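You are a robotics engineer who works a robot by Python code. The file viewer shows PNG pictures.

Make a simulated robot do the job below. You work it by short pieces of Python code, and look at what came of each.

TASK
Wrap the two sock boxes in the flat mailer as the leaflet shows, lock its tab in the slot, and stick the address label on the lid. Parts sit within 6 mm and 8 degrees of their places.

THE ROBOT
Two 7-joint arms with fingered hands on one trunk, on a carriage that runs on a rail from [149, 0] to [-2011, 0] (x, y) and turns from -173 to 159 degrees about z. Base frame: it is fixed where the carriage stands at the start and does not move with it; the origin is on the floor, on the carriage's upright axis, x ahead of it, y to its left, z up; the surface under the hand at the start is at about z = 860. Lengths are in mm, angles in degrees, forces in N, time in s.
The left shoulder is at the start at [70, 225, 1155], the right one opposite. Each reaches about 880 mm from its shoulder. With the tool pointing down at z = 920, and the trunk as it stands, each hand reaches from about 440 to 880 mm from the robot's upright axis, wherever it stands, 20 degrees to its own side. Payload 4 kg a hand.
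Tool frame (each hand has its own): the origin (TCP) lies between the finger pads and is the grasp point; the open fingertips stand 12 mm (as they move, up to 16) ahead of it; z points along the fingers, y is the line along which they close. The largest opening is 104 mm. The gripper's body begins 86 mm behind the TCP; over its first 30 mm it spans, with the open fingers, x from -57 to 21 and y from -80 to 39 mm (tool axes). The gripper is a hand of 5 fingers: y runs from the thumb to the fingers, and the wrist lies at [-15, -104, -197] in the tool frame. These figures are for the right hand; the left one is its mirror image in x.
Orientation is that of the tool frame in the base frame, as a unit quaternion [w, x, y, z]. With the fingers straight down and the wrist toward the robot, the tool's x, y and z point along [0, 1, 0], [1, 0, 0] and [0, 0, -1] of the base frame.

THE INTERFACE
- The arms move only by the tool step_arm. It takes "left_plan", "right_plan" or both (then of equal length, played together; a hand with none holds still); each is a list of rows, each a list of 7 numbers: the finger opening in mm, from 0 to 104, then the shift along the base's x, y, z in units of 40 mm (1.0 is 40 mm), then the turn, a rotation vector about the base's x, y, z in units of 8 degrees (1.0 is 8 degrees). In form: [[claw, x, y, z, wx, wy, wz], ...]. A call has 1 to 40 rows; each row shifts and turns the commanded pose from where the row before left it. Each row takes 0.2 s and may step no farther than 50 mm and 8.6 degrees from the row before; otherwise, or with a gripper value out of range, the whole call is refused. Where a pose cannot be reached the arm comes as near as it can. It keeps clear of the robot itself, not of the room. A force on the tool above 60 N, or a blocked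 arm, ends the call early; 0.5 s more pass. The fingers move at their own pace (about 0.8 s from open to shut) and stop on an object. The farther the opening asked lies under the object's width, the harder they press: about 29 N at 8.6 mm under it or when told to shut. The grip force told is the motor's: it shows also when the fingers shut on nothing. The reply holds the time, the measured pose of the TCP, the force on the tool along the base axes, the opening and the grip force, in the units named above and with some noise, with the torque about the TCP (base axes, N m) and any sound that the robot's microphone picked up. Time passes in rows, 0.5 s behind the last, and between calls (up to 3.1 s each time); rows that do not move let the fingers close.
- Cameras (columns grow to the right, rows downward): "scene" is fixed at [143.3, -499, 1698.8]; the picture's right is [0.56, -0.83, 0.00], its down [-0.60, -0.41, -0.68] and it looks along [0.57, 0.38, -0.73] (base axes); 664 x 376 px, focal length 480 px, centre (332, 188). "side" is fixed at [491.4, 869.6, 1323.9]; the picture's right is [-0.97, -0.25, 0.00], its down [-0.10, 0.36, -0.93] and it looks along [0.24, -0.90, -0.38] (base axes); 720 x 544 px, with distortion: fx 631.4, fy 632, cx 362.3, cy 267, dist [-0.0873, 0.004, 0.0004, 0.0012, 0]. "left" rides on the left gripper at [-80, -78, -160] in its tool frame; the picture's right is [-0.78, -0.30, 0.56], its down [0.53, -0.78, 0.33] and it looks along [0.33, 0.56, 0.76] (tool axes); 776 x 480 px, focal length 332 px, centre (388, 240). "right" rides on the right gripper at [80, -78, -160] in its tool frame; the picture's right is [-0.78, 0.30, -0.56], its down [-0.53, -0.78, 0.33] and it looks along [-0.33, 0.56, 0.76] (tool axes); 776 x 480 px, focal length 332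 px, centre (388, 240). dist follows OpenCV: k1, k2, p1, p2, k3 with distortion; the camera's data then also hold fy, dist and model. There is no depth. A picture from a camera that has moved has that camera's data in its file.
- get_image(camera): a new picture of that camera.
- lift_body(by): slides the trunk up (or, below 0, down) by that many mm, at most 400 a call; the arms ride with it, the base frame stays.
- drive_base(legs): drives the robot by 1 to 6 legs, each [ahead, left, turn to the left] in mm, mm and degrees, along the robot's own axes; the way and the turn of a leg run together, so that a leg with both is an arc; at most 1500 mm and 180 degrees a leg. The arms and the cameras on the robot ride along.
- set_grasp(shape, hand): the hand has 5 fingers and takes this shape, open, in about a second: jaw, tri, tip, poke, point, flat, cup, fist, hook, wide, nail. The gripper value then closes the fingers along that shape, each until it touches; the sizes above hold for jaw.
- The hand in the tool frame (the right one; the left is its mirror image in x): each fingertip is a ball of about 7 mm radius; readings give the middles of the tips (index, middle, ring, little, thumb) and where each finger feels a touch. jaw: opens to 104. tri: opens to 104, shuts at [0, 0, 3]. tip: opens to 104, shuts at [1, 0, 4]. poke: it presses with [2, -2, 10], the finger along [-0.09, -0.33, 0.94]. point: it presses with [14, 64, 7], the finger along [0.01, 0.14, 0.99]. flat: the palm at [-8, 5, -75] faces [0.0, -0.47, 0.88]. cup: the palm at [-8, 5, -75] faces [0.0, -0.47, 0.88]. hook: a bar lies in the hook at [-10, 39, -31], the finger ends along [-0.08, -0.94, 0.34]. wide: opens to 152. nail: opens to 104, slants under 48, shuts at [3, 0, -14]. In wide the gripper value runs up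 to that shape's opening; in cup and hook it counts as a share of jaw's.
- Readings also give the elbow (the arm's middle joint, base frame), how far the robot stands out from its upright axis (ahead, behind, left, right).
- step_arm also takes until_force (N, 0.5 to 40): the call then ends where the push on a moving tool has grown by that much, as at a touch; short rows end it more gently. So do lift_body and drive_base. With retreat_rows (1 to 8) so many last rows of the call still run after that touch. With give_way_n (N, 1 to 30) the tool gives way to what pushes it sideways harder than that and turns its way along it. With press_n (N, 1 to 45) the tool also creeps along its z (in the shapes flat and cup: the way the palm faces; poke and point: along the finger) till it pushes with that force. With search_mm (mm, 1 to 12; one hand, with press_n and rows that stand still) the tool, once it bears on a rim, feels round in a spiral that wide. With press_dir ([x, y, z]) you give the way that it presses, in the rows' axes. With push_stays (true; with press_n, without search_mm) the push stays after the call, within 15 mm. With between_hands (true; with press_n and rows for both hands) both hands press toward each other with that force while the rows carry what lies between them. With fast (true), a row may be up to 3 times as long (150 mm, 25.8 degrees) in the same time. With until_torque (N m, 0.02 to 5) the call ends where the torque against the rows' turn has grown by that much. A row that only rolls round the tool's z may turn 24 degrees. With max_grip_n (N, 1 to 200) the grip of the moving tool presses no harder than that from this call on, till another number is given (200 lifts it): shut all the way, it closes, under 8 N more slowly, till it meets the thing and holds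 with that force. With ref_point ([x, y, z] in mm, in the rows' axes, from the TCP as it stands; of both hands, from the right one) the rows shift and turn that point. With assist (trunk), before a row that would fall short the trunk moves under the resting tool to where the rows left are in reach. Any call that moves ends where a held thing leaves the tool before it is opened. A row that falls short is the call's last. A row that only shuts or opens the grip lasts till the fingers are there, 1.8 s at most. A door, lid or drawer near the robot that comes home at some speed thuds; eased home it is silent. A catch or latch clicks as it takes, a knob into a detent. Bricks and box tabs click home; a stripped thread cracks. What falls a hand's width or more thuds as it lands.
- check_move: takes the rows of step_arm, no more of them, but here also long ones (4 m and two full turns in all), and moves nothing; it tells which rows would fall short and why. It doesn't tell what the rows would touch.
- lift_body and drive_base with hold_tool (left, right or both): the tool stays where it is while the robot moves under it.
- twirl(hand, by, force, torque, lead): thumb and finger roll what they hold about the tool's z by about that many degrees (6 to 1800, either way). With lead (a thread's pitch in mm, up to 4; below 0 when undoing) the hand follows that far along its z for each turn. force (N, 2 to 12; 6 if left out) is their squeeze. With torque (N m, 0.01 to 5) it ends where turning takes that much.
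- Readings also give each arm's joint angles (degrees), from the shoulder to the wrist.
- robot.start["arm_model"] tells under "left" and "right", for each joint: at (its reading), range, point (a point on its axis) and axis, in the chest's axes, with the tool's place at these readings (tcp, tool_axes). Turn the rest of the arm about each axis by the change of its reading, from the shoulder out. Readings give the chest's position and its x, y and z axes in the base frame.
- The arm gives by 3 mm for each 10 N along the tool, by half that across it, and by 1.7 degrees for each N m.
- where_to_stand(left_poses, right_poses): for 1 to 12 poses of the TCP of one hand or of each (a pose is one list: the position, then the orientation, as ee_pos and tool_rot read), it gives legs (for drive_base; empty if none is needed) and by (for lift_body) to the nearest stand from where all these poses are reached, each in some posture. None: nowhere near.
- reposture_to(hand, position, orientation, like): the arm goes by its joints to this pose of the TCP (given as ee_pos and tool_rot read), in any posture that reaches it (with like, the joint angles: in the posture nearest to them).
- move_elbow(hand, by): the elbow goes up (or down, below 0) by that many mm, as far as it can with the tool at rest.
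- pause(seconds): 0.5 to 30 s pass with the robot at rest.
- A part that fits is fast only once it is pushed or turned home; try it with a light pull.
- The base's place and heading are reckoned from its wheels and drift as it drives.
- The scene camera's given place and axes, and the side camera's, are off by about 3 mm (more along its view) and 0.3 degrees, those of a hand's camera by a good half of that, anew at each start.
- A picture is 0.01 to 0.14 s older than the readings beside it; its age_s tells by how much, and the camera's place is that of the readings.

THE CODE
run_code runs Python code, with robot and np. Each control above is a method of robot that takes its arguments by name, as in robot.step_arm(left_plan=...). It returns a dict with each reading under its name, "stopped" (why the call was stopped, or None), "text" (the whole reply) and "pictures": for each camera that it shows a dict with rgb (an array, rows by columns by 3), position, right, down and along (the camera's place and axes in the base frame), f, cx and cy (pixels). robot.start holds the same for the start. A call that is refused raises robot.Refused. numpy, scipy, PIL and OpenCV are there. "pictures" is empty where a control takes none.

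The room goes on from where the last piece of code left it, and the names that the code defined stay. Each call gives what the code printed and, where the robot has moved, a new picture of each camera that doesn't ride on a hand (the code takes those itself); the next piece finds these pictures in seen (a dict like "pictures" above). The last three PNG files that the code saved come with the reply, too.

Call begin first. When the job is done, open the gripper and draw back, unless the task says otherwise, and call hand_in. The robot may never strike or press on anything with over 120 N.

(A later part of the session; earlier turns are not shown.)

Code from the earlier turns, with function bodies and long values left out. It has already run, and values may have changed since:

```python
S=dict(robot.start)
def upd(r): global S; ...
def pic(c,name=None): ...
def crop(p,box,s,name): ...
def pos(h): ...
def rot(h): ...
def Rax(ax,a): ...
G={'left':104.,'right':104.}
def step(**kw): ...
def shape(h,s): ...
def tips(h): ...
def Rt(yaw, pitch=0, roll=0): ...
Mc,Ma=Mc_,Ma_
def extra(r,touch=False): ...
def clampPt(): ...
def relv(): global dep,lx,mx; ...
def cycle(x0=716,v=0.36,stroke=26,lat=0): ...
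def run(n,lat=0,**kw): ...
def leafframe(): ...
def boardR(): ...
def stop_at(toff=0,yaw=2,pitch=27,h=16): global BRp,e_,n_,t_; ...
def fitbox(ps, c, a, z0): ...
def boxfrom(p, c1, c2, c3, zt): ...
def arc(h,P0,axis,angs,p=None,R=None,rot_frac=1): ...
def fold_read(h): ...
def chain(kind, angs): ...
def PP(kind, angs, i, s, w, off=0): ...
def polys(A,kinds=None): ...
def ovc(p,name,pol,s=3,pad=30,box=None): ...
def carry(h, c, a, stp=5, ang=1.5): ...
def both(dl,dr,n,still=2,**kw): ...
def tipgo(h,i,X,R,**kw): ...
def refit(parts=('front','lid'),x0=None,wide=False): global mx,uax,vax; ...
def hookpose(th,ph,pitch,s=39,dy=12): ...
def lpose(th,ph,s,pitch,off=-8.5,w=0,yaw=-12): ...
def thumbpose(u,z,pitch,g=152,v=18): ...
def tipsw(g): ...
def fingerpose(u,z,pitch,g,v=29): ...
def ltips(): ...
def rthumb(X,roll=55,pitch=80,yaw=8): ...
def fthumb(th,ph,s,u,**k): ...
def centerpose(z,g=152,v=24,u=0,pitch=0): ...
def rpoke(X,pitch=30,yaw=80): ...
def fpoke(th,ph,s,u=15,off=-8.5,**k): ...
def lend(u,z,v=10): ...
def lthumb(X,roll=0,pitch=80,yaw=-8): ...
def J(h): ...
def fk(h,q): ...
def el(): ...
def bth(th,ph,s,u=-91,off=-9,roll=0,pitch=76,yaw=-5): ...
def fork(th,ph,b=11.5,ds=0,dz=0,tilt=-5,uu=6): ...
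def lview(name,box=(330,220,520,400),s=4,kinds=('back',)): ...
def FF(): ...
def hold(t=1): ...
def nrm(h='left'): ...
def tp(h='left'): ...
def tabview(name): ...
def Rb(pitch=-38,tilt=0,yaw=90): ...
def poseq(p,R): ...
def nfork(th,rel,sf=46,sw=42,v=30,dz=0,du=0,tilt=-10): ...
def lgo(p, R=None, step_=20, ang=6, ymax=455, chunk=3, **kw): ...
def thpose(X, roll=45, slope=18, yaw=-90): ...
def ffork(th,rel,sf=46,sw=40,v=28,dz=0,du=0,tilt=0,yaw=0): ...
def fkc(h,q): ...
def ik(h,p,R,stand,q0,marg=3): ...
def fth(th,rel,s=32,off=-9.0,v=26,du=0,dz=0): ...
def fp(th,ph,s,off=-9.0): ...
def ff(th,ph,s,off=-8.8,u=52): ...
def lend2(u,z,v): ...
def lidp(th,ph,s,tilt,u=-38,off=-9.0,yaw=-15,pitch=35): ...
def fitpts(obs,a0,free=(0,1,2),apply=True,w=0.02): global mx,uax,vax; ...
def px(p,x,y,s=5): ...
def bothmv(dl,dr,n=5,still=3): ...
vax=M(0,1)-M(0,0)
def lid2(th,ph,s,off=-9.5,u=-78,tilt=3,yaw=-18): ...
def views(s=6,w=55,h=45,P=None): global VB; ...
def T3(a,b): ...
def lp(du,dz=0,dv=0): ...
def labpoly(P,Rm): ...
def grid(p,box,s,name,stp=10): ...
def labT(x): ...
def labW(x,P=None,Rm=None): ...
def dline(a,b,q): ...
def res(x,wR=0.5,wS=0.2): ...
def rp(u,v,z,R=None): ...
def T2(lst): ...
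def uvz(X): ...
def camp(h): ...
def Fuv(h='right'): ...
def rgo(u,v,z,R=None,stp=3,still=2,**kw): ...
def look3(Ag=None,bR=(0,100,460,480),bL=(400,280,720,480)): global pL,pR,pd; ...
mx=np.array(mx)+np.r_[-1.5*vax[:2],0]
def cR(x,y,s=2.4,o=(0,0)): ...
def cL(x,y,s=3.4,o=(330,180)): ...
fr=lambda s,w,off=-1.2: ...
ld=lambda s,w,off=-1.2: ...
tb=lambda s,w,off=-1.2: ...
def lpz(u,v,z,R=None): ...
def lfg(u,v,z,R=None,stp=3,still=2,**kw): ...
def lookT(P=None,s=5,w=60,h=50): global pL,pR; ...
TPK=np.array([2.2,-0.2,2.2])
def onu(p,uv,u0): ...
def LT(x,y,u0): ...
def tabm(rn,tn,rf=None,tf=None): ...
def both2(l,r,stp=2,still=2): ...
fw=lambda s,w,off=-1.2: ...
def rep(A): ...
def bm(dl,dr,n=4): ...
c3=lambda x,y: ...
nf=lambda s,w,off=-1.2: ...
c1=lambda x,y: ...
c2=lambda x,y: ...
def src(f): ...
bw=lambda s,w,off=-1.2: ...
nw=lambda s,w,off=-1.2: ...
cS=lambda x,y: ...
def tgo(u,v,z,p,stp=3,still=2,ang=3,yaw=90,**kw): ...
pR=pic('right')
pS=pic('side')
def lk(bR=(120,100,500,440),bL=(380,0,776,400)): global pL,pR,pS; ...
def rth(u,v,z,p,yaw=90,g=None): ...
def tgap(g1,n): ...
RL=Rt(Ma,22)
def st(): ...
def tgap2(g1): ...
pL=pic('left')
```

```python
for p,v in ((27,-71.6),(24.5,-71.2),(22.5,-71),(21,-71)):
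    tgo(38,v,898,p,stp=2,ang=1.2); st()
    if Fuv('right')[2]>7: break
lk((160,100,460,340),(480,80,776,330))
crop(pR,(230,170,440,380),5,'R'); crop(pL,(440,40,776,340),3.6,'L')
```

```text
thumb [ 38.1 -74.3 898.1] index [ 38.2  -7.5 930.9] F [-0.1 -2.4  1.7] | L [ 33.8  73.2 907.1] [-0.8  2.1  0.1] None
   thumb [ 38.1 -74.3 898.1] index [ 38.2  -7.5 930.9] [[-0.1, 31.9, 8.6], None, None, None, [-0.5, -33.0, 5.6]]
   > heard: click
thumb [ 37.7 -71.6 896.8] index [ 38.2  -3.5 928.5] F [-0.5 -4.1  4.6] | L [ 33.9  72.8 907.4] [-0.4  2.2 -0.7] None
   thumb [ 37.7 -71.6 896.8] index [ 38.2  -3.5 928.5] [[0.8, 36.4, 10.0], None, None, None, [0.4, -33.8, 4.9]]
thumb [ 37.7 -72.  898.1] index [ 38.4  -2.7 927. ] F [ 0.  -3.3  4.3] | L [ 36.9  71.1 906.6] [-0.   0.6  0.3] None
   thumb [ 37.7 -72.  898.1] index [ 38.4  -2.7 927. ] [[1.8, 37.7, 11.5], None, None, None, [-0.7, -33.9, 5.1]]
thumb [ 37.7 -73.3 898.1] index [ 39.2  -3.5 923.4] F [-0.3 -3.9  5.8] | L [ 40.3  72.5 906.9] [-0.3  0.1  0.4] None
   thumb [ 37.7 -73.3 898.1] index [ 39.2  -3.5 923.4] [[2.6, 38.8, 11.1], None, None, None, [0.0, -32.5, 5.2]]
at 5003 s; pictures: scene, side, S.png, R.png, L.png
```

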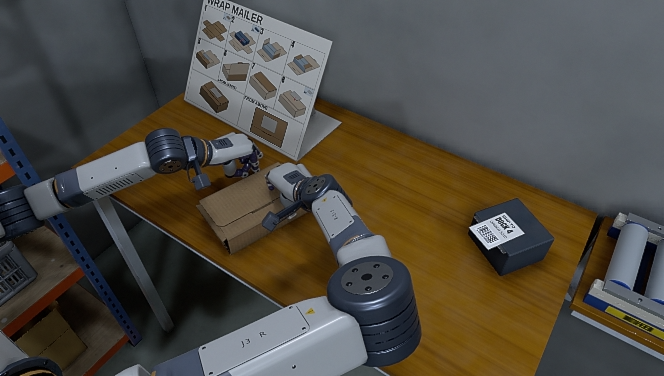

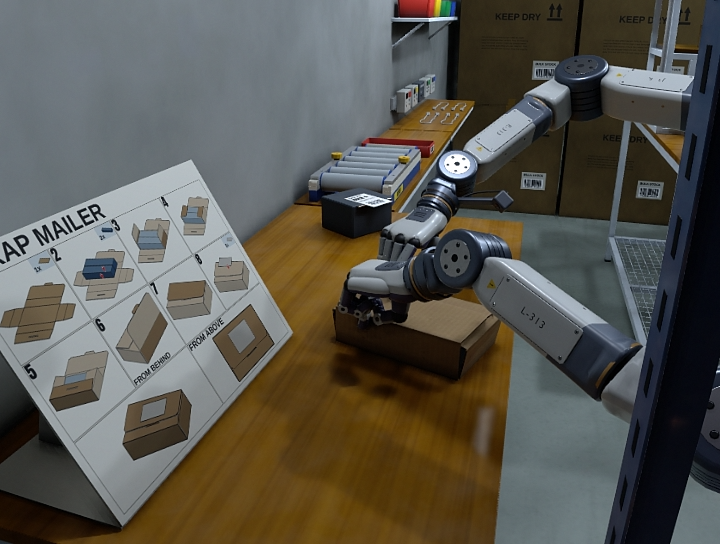

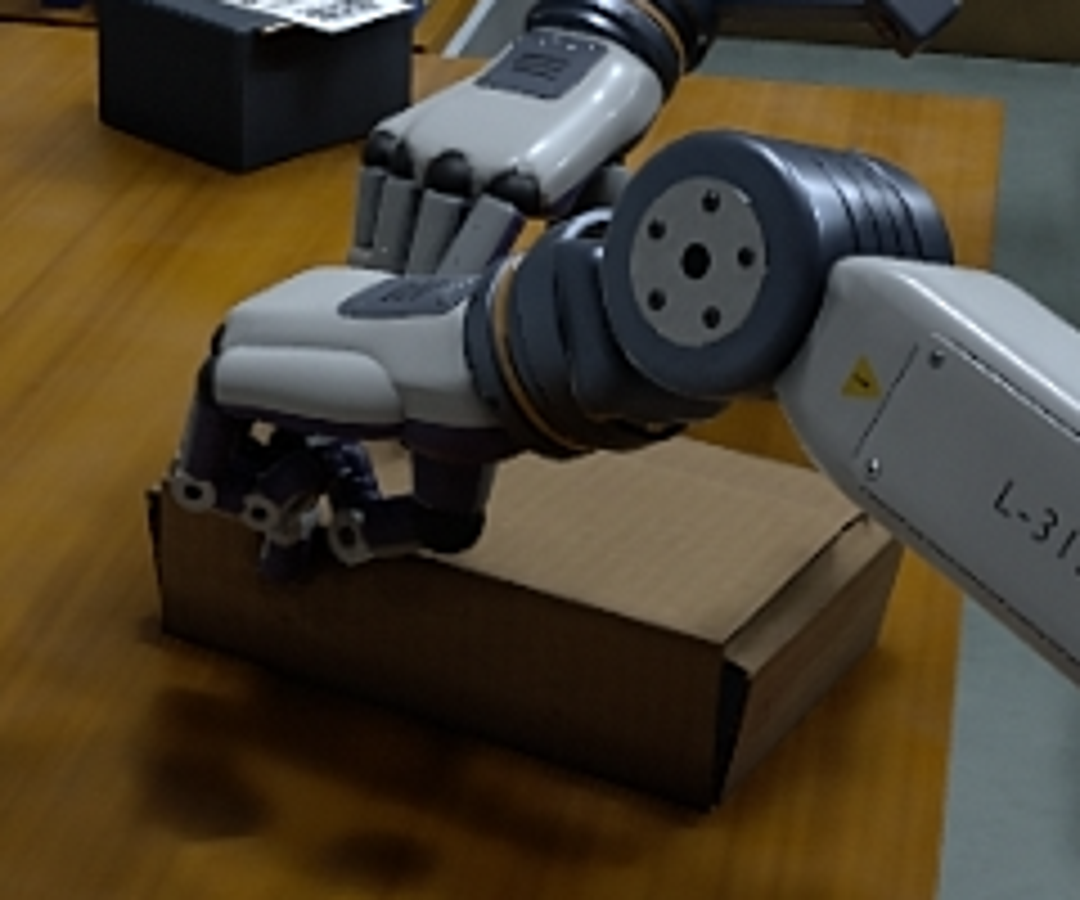

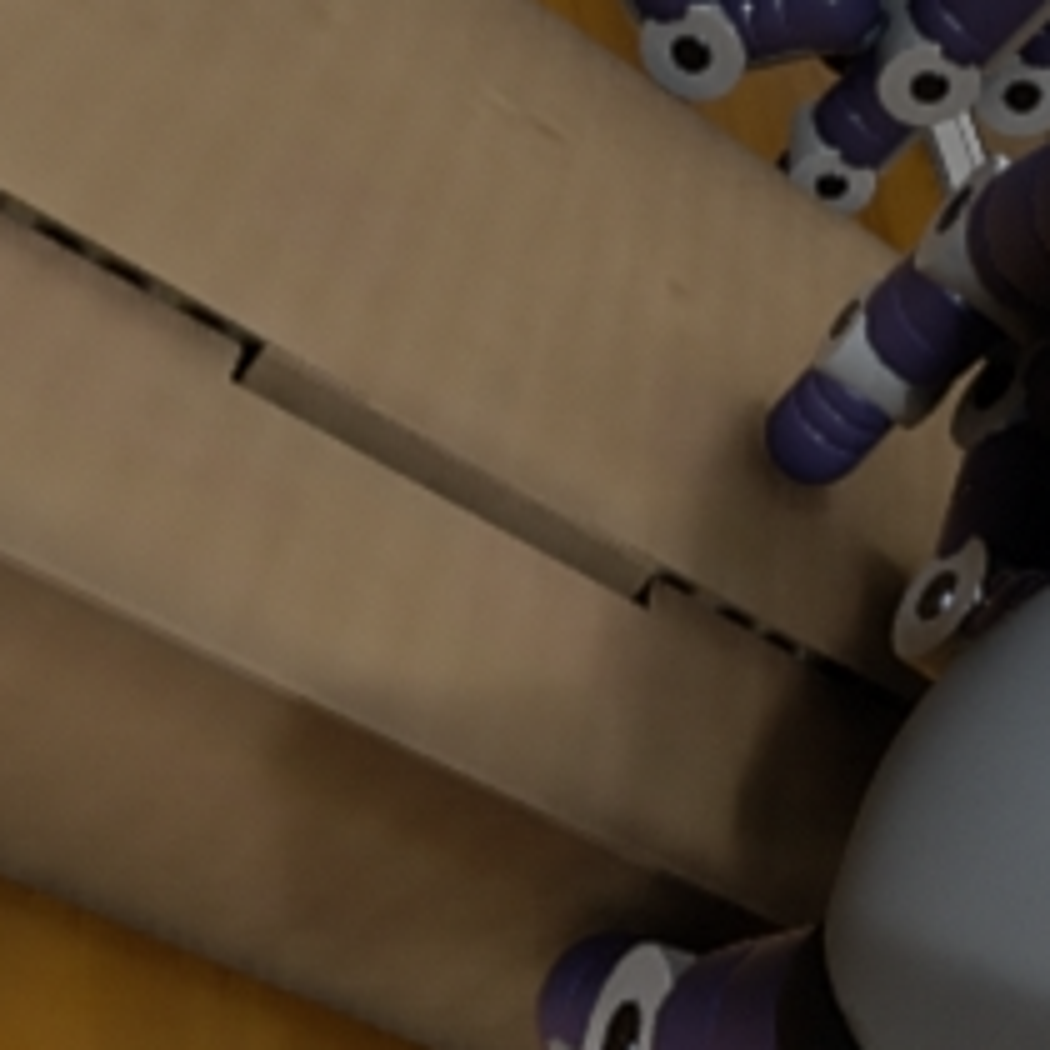

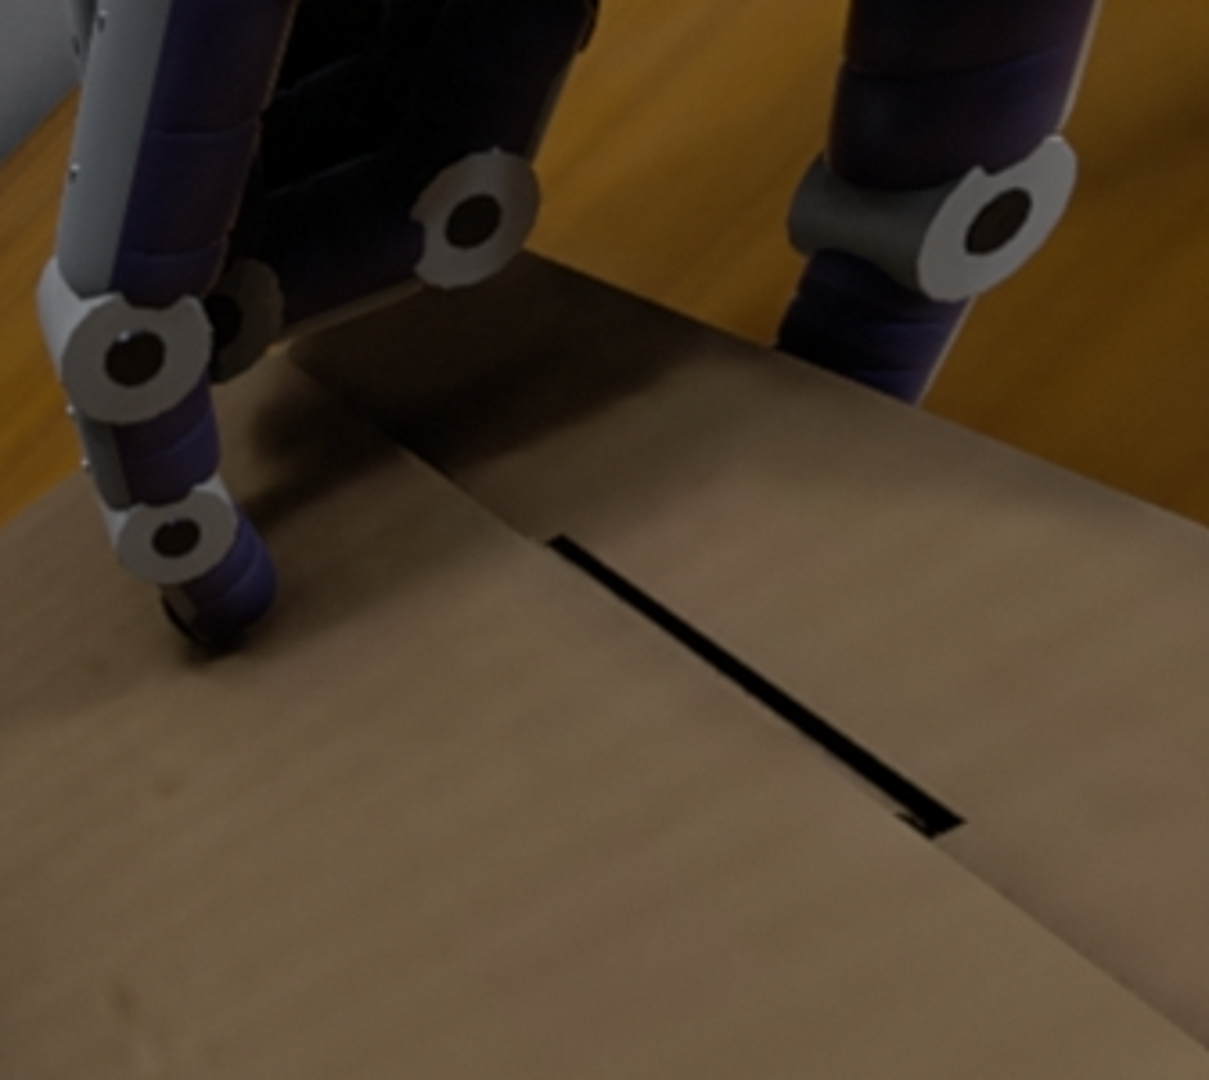

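```python
bm((0,10,0),(0,-1.5,0.5),n=3); st()
bm((0,5,0),(0,-1.5,1.5),n=2); st()
bm((0,0,0),(0,-2,2.5),n=2); st()
bm((0,0,10),(0,-4,5),n=3); st()
bm((0,5,40),(0,-10,25),n=5); st()
pR0=pic('right')
extra(upd(robot.pause(seconds=20)))
lk((0,60,500,440),(380,40,776,480))
```

```text
FL [-0.16, -0.24, -0.49] FR [-0.47, -1.71, 4.82] touch [True, False, False, False, False]
   L [ 39.1  83.1 906.3] [-0.1 -0.3 -0.5] R [ 39.2  -1.9 925.7] [ 0.2 -1.8  4.8] None
   thumb [ 38.6 -73.4 900.2] index [ 39.2  -1.9 925.7] [[2.9, 38.5, 10.7], None, None, None, [0.4, -32.4, 5.4]]
FL [0.37, 0.02, -0.35] FR [0.87, -0.51, 2.95] touch [True, False, False, False, False]
   L [ 40.6  86.2 904.8] [ 0.3  0.2 -0.3] R [ 38.1  -3.6 924.8] [ 1.  -0.1  3. ] None
   thumb [ 36.9 -74.2 900.4] index [ 38.1  -3.6 924.8] [[1.8, 39.9, 11.0], None, None, None, None]
FL [0.17, -0.11, -0.06] FR [0.17, 0.17, 1.17] touch [True, False, False, False, False]
   L [ 40.4  86.  904.8] [ 0.2 -0.  -0.1] R [ 37.8  -7.2 927.5] [0.1 0.2 1.2] None
   thumb [ 35.9 -77.7 902.9] index [ 37.8  -7.2 927.5] [[0.7, 37.1, 10.9], None, None, None, None]
FL [0.1, 0.09, 0.24] FR [-0.13, 0.15, -0.14] touch [True, False, False, False, False]
   L [ 40.8  86.8 915.3] [0.1 0.1 0.2] R [ 36.3  -9.5 930.7] [-0.2  0.1 -0.1] None
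   thumb [ 35.9 -80.1 906.7] index [ 36.3  -9.5 930.7] [[0.7, 37.1, 10.9], None, None, None, None]
FL [-0.15, 0.12, 0.1] FR [0.29, -0.2, -0.22] touch [True, False, False, False, False]
   L [ 39.7  93.3 955.8] [-0.2  0.1  0.1] R [ 37.1 -20.2 956.6] [ 0.3 -0.1 -0.2] None
   thumb [ 36.7 -90.8 932.6] index [ 37.1 -20.2 956.6] [[0.7, 37.1, 10.9], None, None, None, None]
at 5029 s; pictures: scene, side, S.png, R.png, L.png
```

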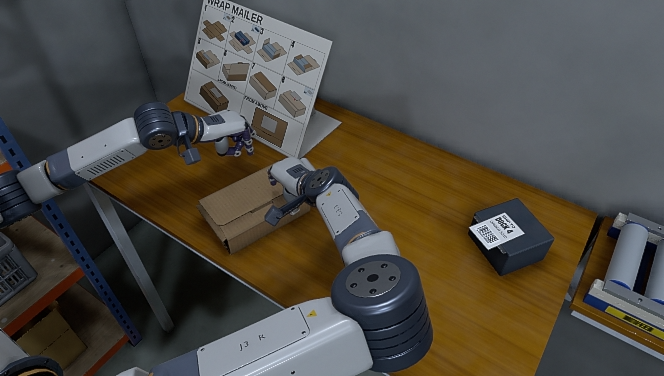

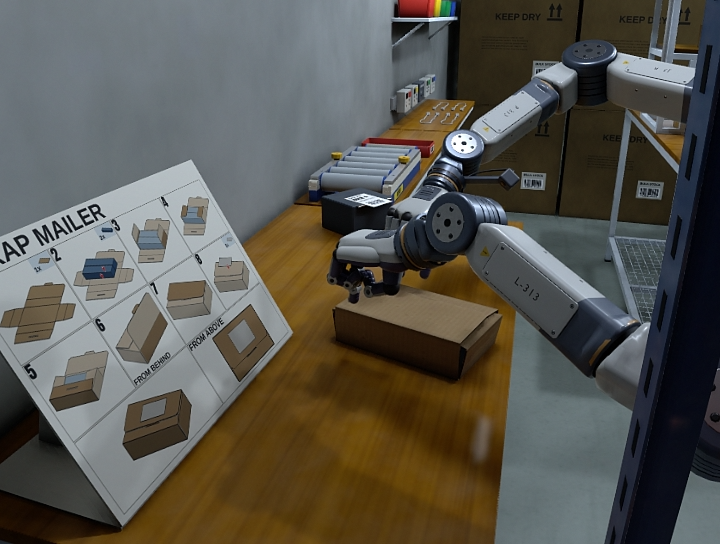

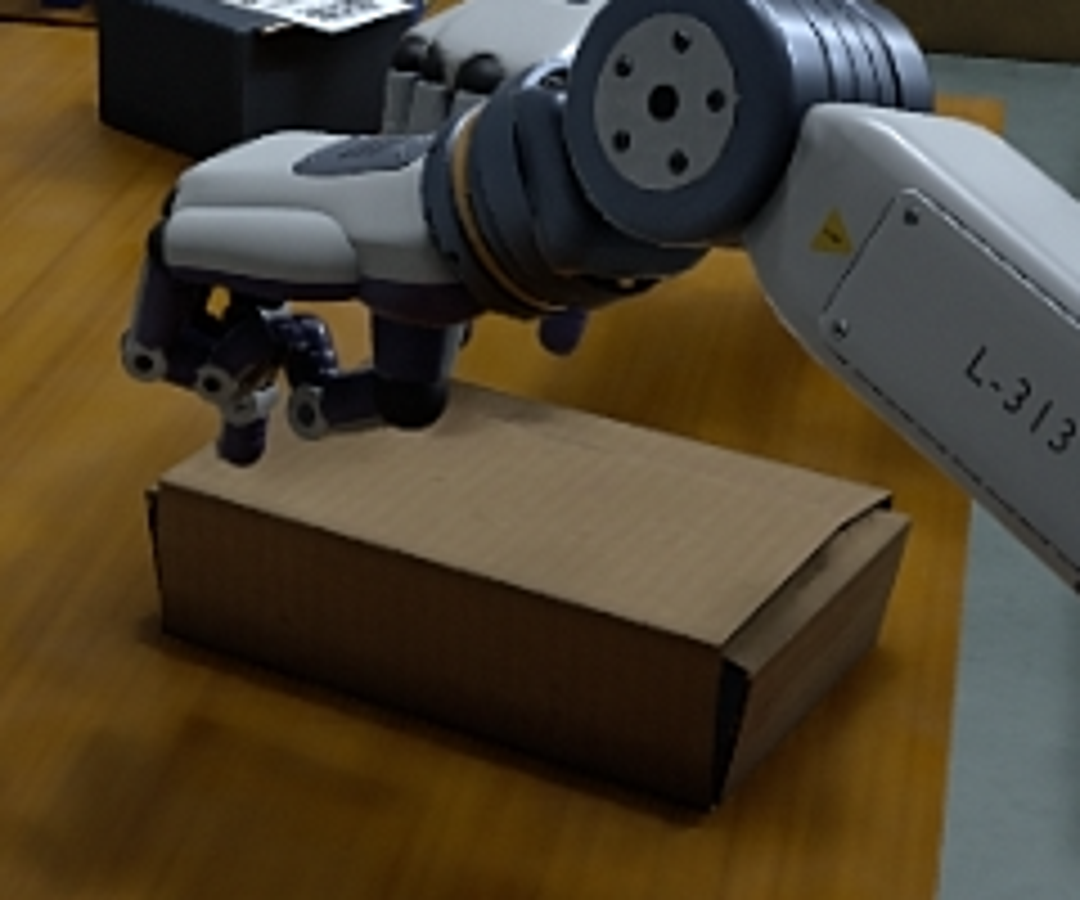

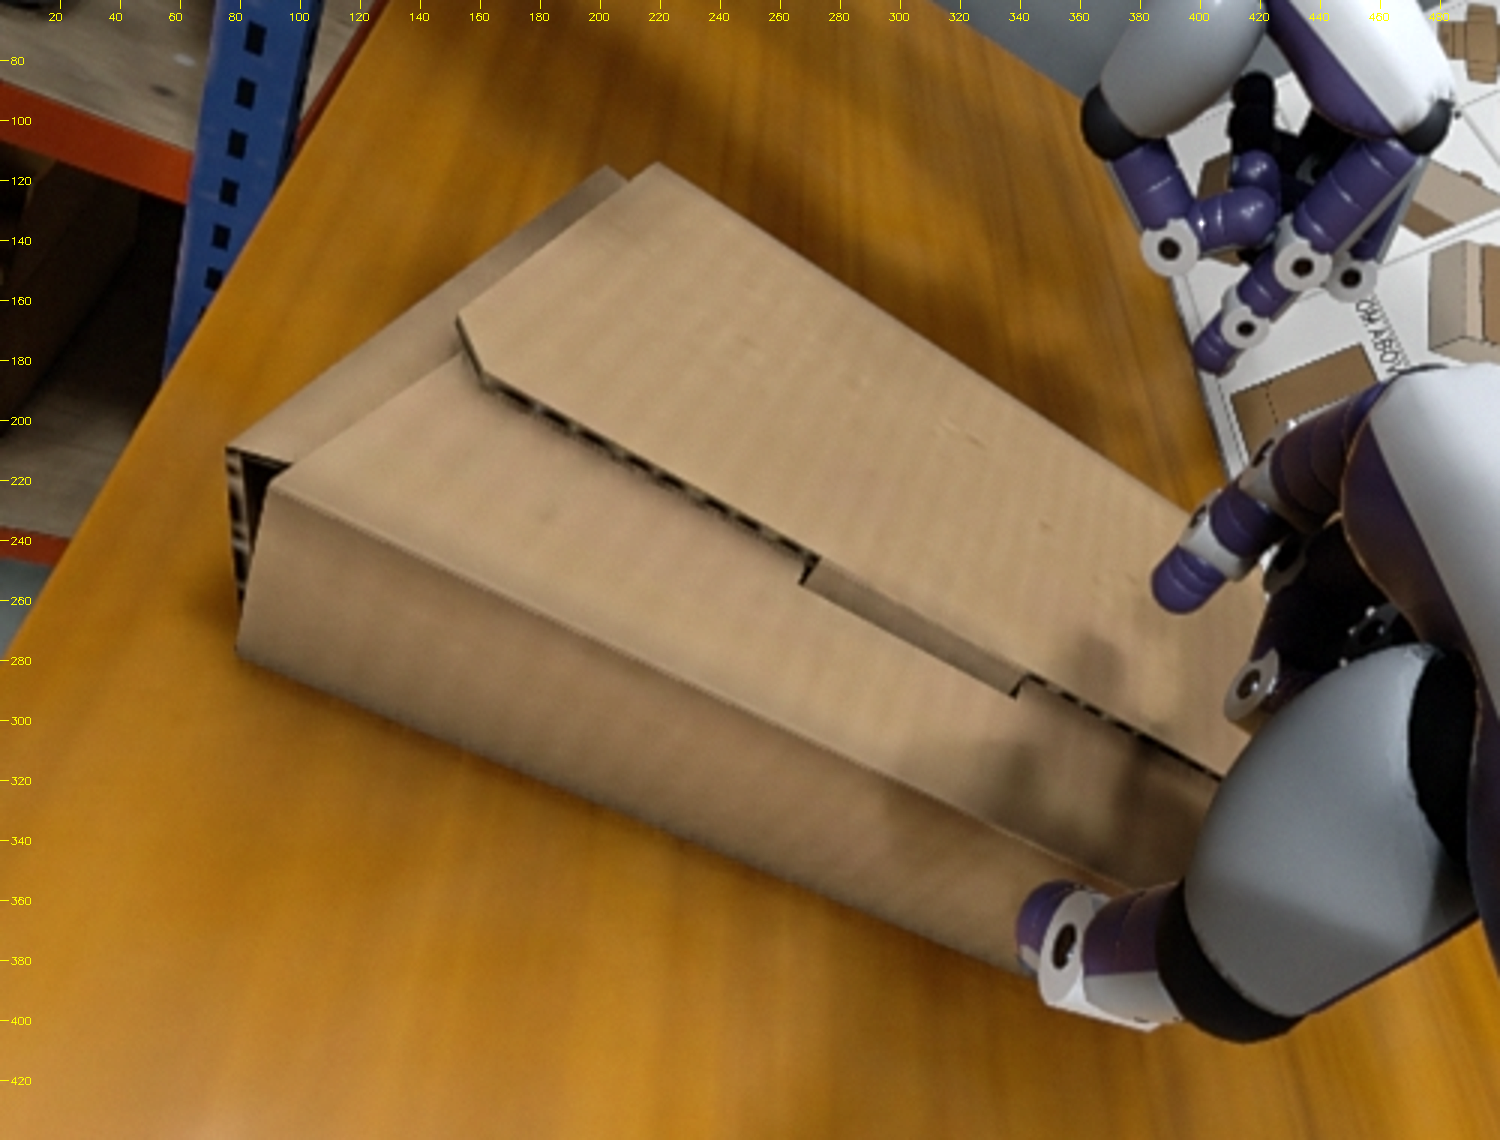

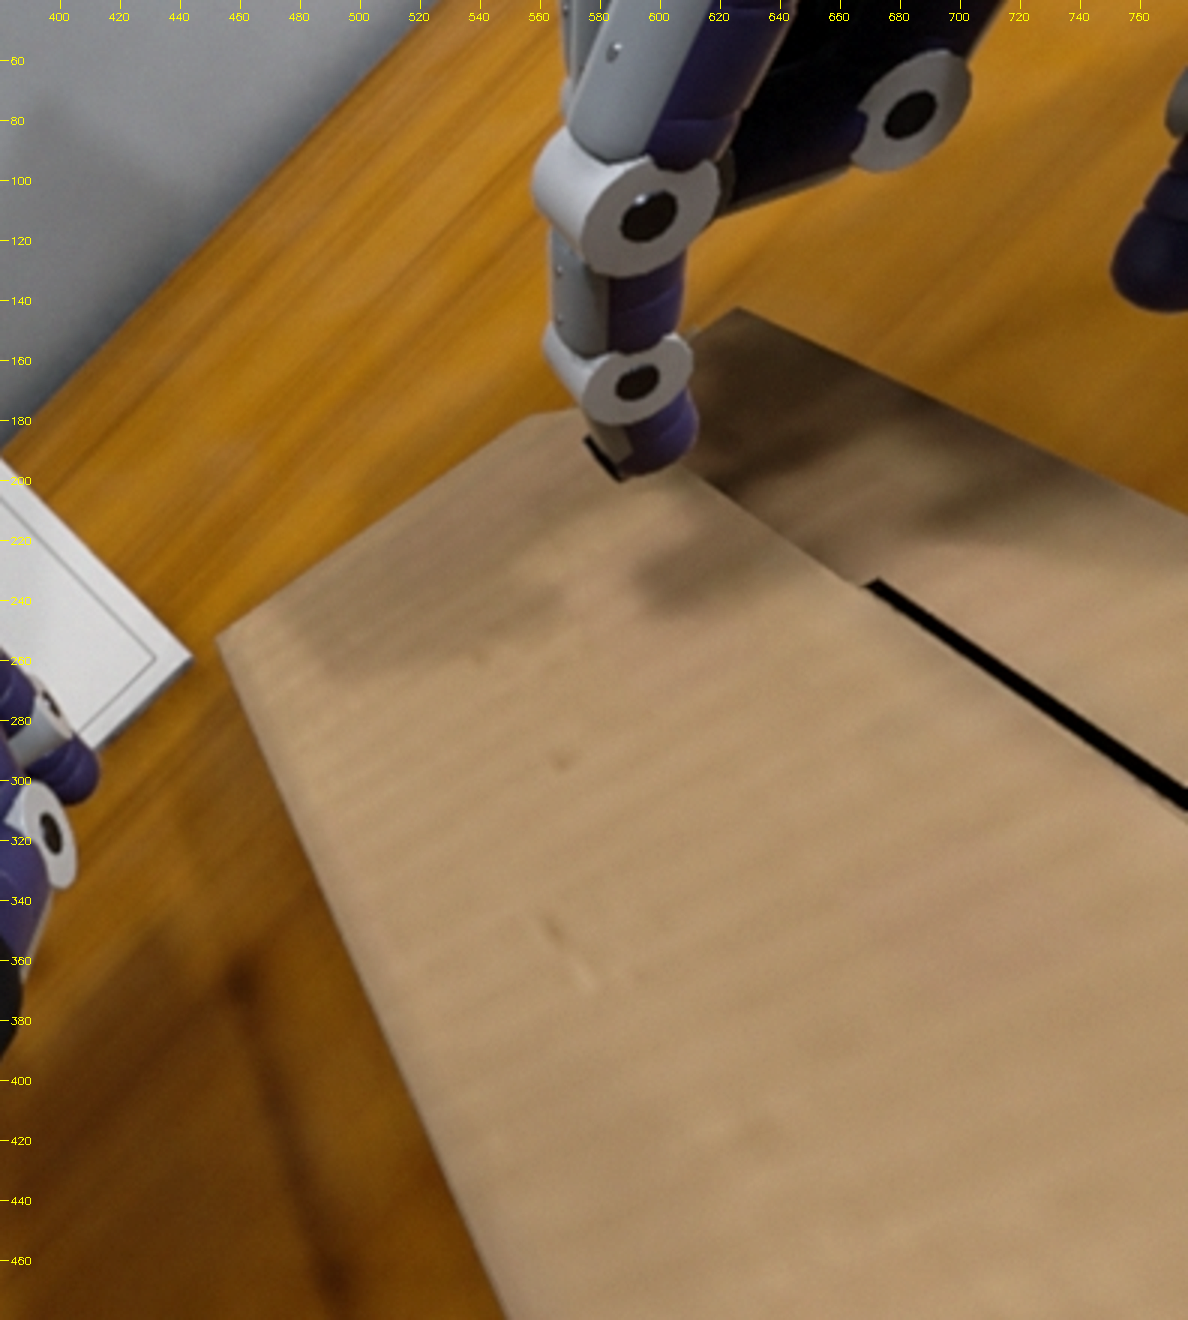

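```python
obs=[(pR,fr(29.5,-26),(266.3,254)),(pR,fr(29.5,26),(339,293)),
(pR,fr(0,-101.5),(90,220.5)),(pR,fw(0,-101.5),(79,278)),
(pR,ld(85.5,-101.5),(153,165)),(pR,ld(96,-91),(162,183)),(pR,ld(0,-101.5),(219.5,114)),
(pR,nf(0,-61),(75.5,209)),(pR,nf(0,61),(202,115)),
(pL,fr(0,101.5),(626,142.5)),(pL,fr(29.5,26),(672.5,232.5)),(pL,ld(85.5,101.5),(557,178)),(pL,ld(0,101.5),(452,252.5)),
(pS,bw(0,101.5),cS(164,630)),(pS,bw(0,-101.5),cS(712,810)),(pS,bw(54.8,101.5),cS(160,477)),(pS,bw(54.8,-101.5),cS(722,645)),(pS,nf(0,61),cS(750,675)),(pS,nf(0,-61),cS(910,518)),(pS,fr(0,-101.5),cS(892,493)),(pS,nw(0,-61),cS(880,643))]
x=fitpts(obs,[89,90,89,90,88,77,103])
print(mx)
tgo(38,-110,1000,25,stp=10,ang=4)
shape('right','jaw'); shape('right','poke')
R=rot('right'); print([np.round(R.T@(np.array(t)-pos('right')),1) for t in tips('right')], TPK)
```

```text
fit [ 86.   86.9  92.1  84.9  88.   77.1 188.3  -2.9  -0.1   2.4] res [ 2.1  1.6  2.6  2.  -1.9  0.4 -2.6  0.3 -1.1 -1.9 -0.9  0.6  0.1  0.3 -0.9 -1.2  1.1  0.1 -0.4  2.5 -0.8  0.9 -0.   0.6  1.1  0.6 -2.3 -0.4 -3.   0.1 -1.2
  0.5 -2.1  0.5 -1.6 -0.2 -1.2  0.3 -1.1 -0.  -2.6 -0.2 -0.1 -0.1  0.1 -0.1  0.   0.   1.7]
[629.5  37.  -19.3]
thumb [  38.2 -109.7 1000.7] index [  38.1  -41.3 1030.4] F [-0.2 -0.5  0.1] | L [ 46.   92.5 955.3] [-0.2  0.4 -0.3] None
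[array([0.8, 4.7, 4.8]), array([ -8.9,  -4.2, -45.5]), array([-25.1,  -6.8, -49.3]), array([-37.9,  -8.3, -57.3]), array([ 11.4,  -1.1, -39. ])] [ 2.2 -0.2  2.2]
at 5033 s; pictures: scene, side
```

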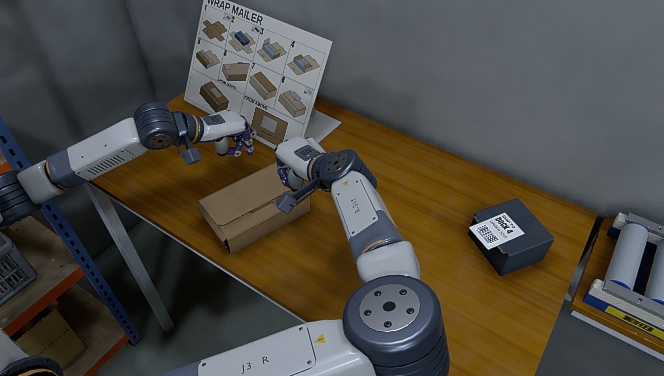

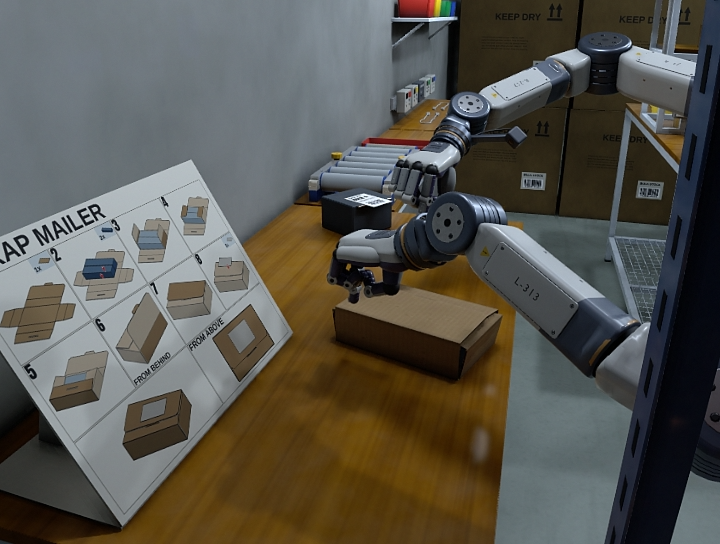

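```python
RRe=Rt(Ma+86,22); RRf=Rax(vax,20)@RRe; RLf=Rt(Ma,58)
lgo(*lpz(30,95,1000,RL))
lgo(*lpz(-60,60,1000,Rt(Ma,32)))
lgo(*lpz(-140,0,990,Rt(Ma,45)))
rgo(135,-10,990,R=RRe,stp=12)
R=rot('right'); print([np.round(R.T@(np.array(t)-pos('right')),1) for t in tips('right')], TPK)
rgo(133,0,940,R=RRf,stp=8)
rgo(131,0,900,R=RRf,stp=6)
lgo(*lpz(-138,0,940,RLf))
lfg(-134,0,901,R=RLf,stp=5)
pR=pic('right','R'); pL=pic('left','L'); pS=pic('side'); crop(pS,(280,200,620,430),3.6,'S')
```

```text
elbows [305.8, 377.0, 1024.0] [365.0, -427.1, 1242.1] JL [58.6, 20.4, -48.7, 88.8, 37.1, -58.5, 21.0] JR [107.4, 50.5, -119.8, 91.5, -20.2, 26.6, 111.4]
elbows [238.8, 418.0, 969.5] [365.0, -427.1, 1242.1] JL [43.9, 28.9, -46.5, 116.3, 19.4, -60.5, 35.8] JR [107.4, 50.5, -119.8, 91.5, -20.2, 26.6, 111.4]
elbows [148.1, 410.8, 909.8] [365.0, -427.1, 1242.1] JL [23.8, 30.1, -47.4, 134.0, -7.9, -55.1, 44.0] JR [107.4, 50.5, -119.8, 91.5, -20.2, 26.6, 111.4]
[134.   -9.2 990.8] F [-0.1 -0.2 -0.3] None
[array([1.9, 0.1, 2.4]), array([ -8.8,  -4.1, -47.8]), array([-25.4,  -7.2, -54.9]), array([-37.1,  -8.6, -62. ]), array([  5.8,  -3.1, -41.4])] [ 2.2 -0.2  2.2]
[135.4   0.3 939.5] F [0.1 0.1 0. ] None
[131.    0.2 899.7] F [ 0.1 -0.2  0.3] None
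elbows [58.6, 377.4, 869.8] [442.9, -238.8, 1118.6] JL [4.8, 26.0, -40.9, 124.6, -36.7, -26.0, 55.8] JR [80.8, 16.4, -109.6, 21.9, -8.3, 60.8, 110.2]
L [-132.6   -0.8  902. ] F [ 0.1  0.2 -0. ] None [36.8, 347.7, 855.8]
at 5049 s; pictures: scene, side, R.png, L.png, S.png
```

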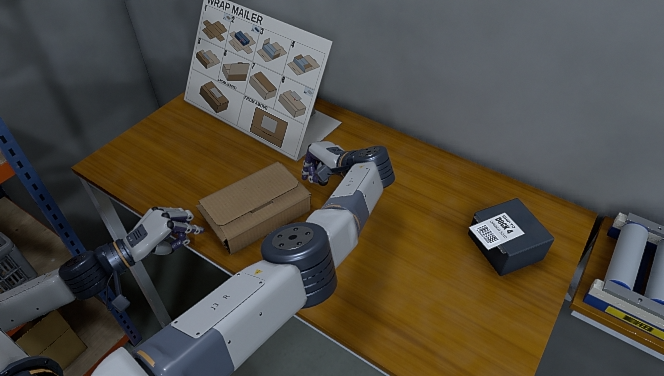

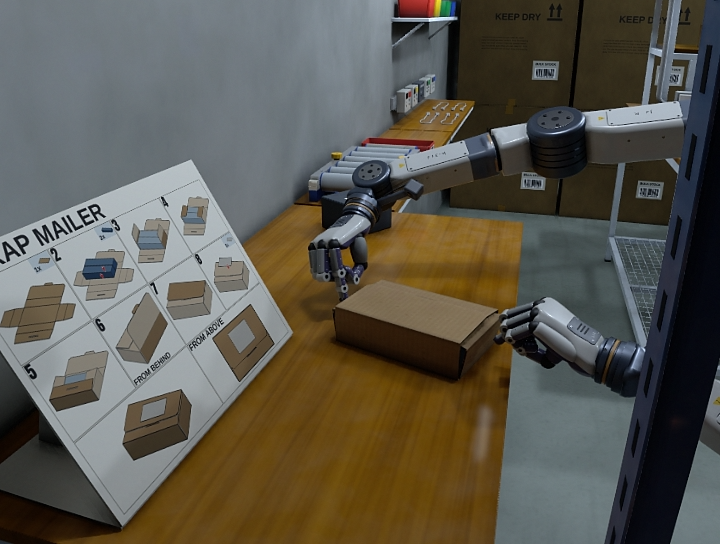

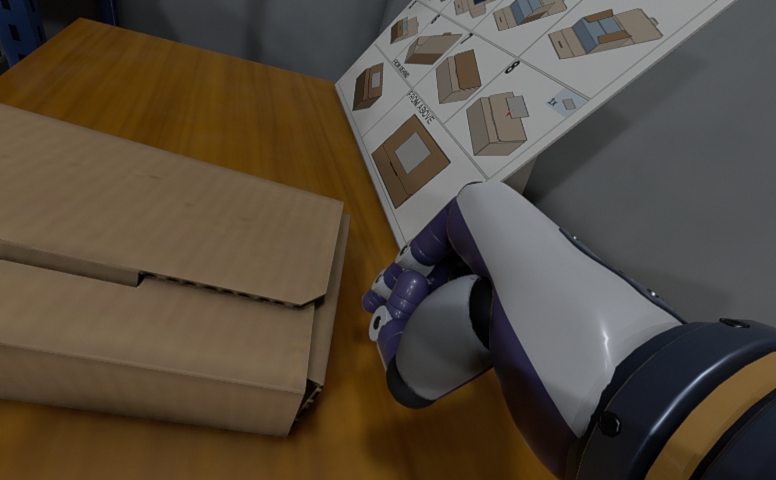

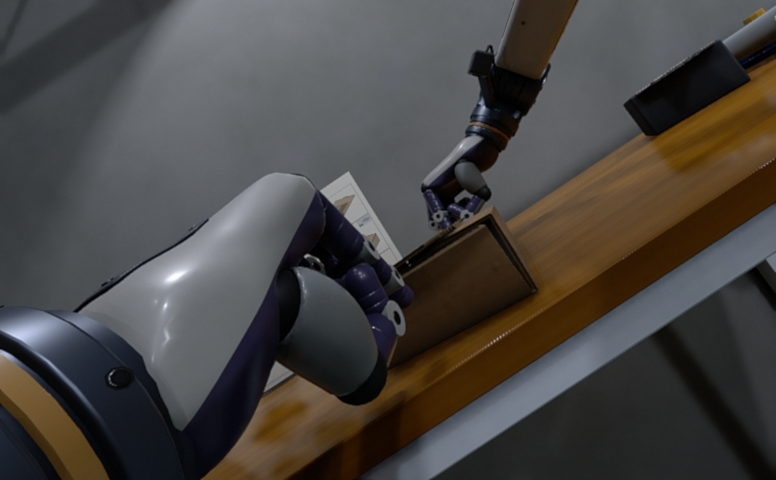

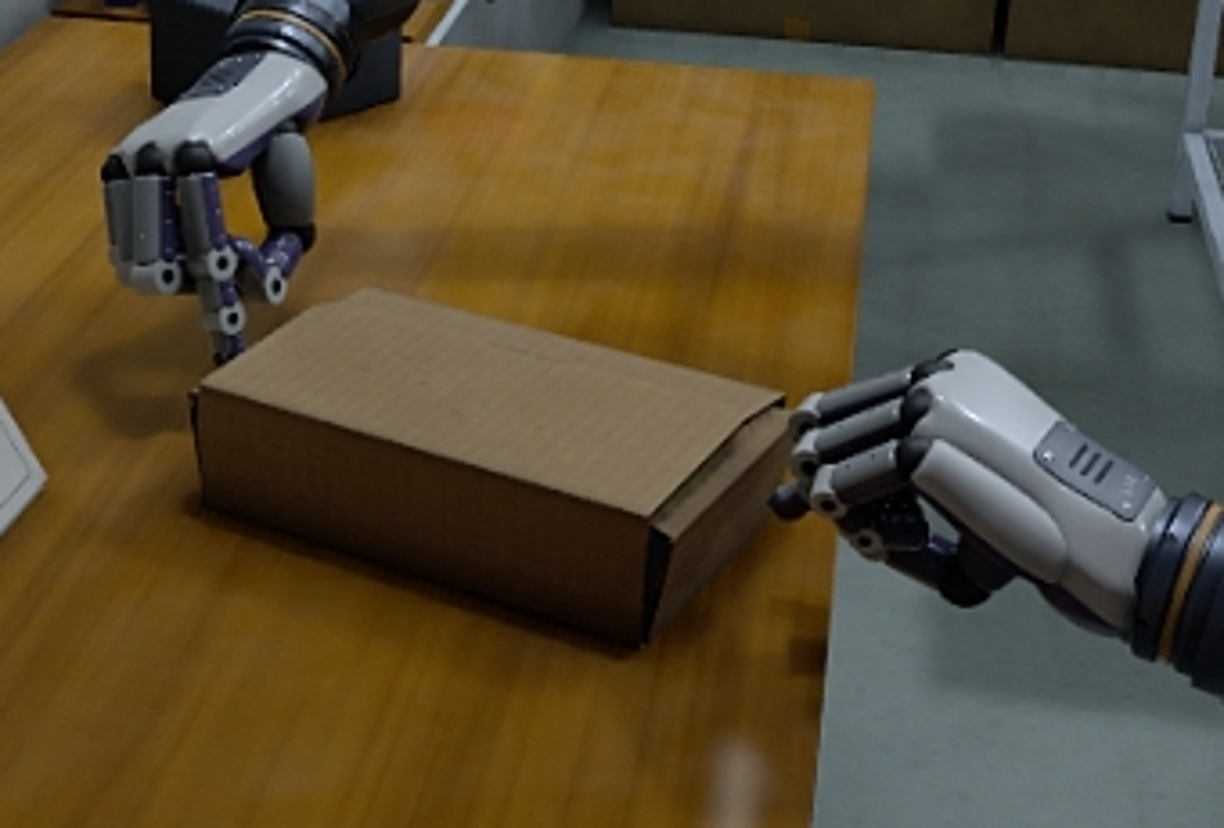

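```python
bm((11,0,0),(-9,0,0),n=4)
for i in range(7):
    bm((2.6,0,0),(-2.4,0,0),n=2)
    print(S.get('left_touch'),S.get('right_touch'))
    if abs(Fuv('left')[0])>3.3 or abs(Fuv('right')[0])>3.3: break
pR=pic('right','R'); pL=pic('left','L'); pS=pic('side'); crop(pS,(280,200,620,430),3.6,'S')
```

```text
FL [0.05, 0.04, 0.57] FR [-0.22, 0.13, -0.13] touch [True, False, False, False, False]
   L [-122.7    0.5  902.9] [0.  0.1 0.6] R [123.   -0.7 899.5] [-0.2  0.1 -0.1] None
FL [0.08, 0.07, -0.05] FR [-0.43, 0.17, -0.02] touch [True, False, False, False, False]
   L [-118.3   -0.6  903.3] [ 0.1  0.1 -0.1] R [119.5   0.4 899.6] [-0.5  0.  -0. ] None
[[-9.7, 3.6, -8.1], None, None, None, None] [[0.7, 37.1, 10.9], None, None, None, None]
FL [-0.24, 0.35, -0.37] FR [-0.17, -0.14, 0.2] touch [True, False, False, False, False]
   L [-116.3    0.5  904. ] [-0.3  0.2 -0.4] R [117.5   0.4 899.1] [-0.1 -0.2  0.2] None
[[-4.7, 4.4, 11.1], None, None, None, None] [[0.7, 37.1, 10.9], None, None, None, None]
FL [-0.57, 0.73, -0.19] FR [0.29, 0.27, -0.5] touch [True, False, False, False, False]
   L [-115.2    0.2  902.9] [-0.8  0.5 -0.2] R [115.3   0.2 898.6] [ 0.2  0.3 -0.5] None
[[-4.7, 4.4, 11.1], None, None, None, None] [[0.7, 37.1, 10.9], None, None, None, None]
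FL [-0.54, 0.47, -0.07] FR [0.42, -0.06, 0.14] touch [True, False, False, False, False]
   L [-112.8   -0.4  902.8] [-0.7  0.3 -0.1] R [111.9  -0.3 898.8] [0.4 0.1 0.1] None
[[-5.3, 3.5, 11.1], None, None, None, None] [[0.7, 37.1, 10.9], None, None, None, None]
FL [-1.18, 0.08, 0.27] FR [0.47, -0.54, 0.03] touch [True, False, False, False, False]
   L [-111.    -0.8  902.4] [-1.1 -0.3  0.3] R [111.4   0.5 898.5] [ 0.6 -0.3  0. ] None
[[-5.2, 4.5, 11.1], None, None, None, None] [[8.4, 0.0, 4.6], None, None, None, None]
FL [-1.0, 0.46, -0.07] FR [0.57, -0.25, 0.19] touch [True, False, False, False, False]
   L [-107.5   -0.8  903.8] [-1.1  0.1 -0.1] R [107.7   1.3 899.2] [ 0.6 -0.1  0.2] None
[[-5.6, 4.3, 11.0], None, None, None, None] [[8.4, 0.0, 4.6], None, None, None, None]
FL [-3.14, 0.94, 0.53] FR [3.13, -0.56, 0.03] touch [True, False, False, False, False]
   L [-105.5    0.4  901.9] [-3.3 -0.1  0.5] R [108.4  -0.4 899.4] [3.1 0.5 0. ] None
[[-6.2, 1.4, 11.2], None, None, None, None] [[7.3, 0.0, 4.9], None, None, None, None]
at 5058 s; pictures: scene, side, R.png, L.png, S.png
```

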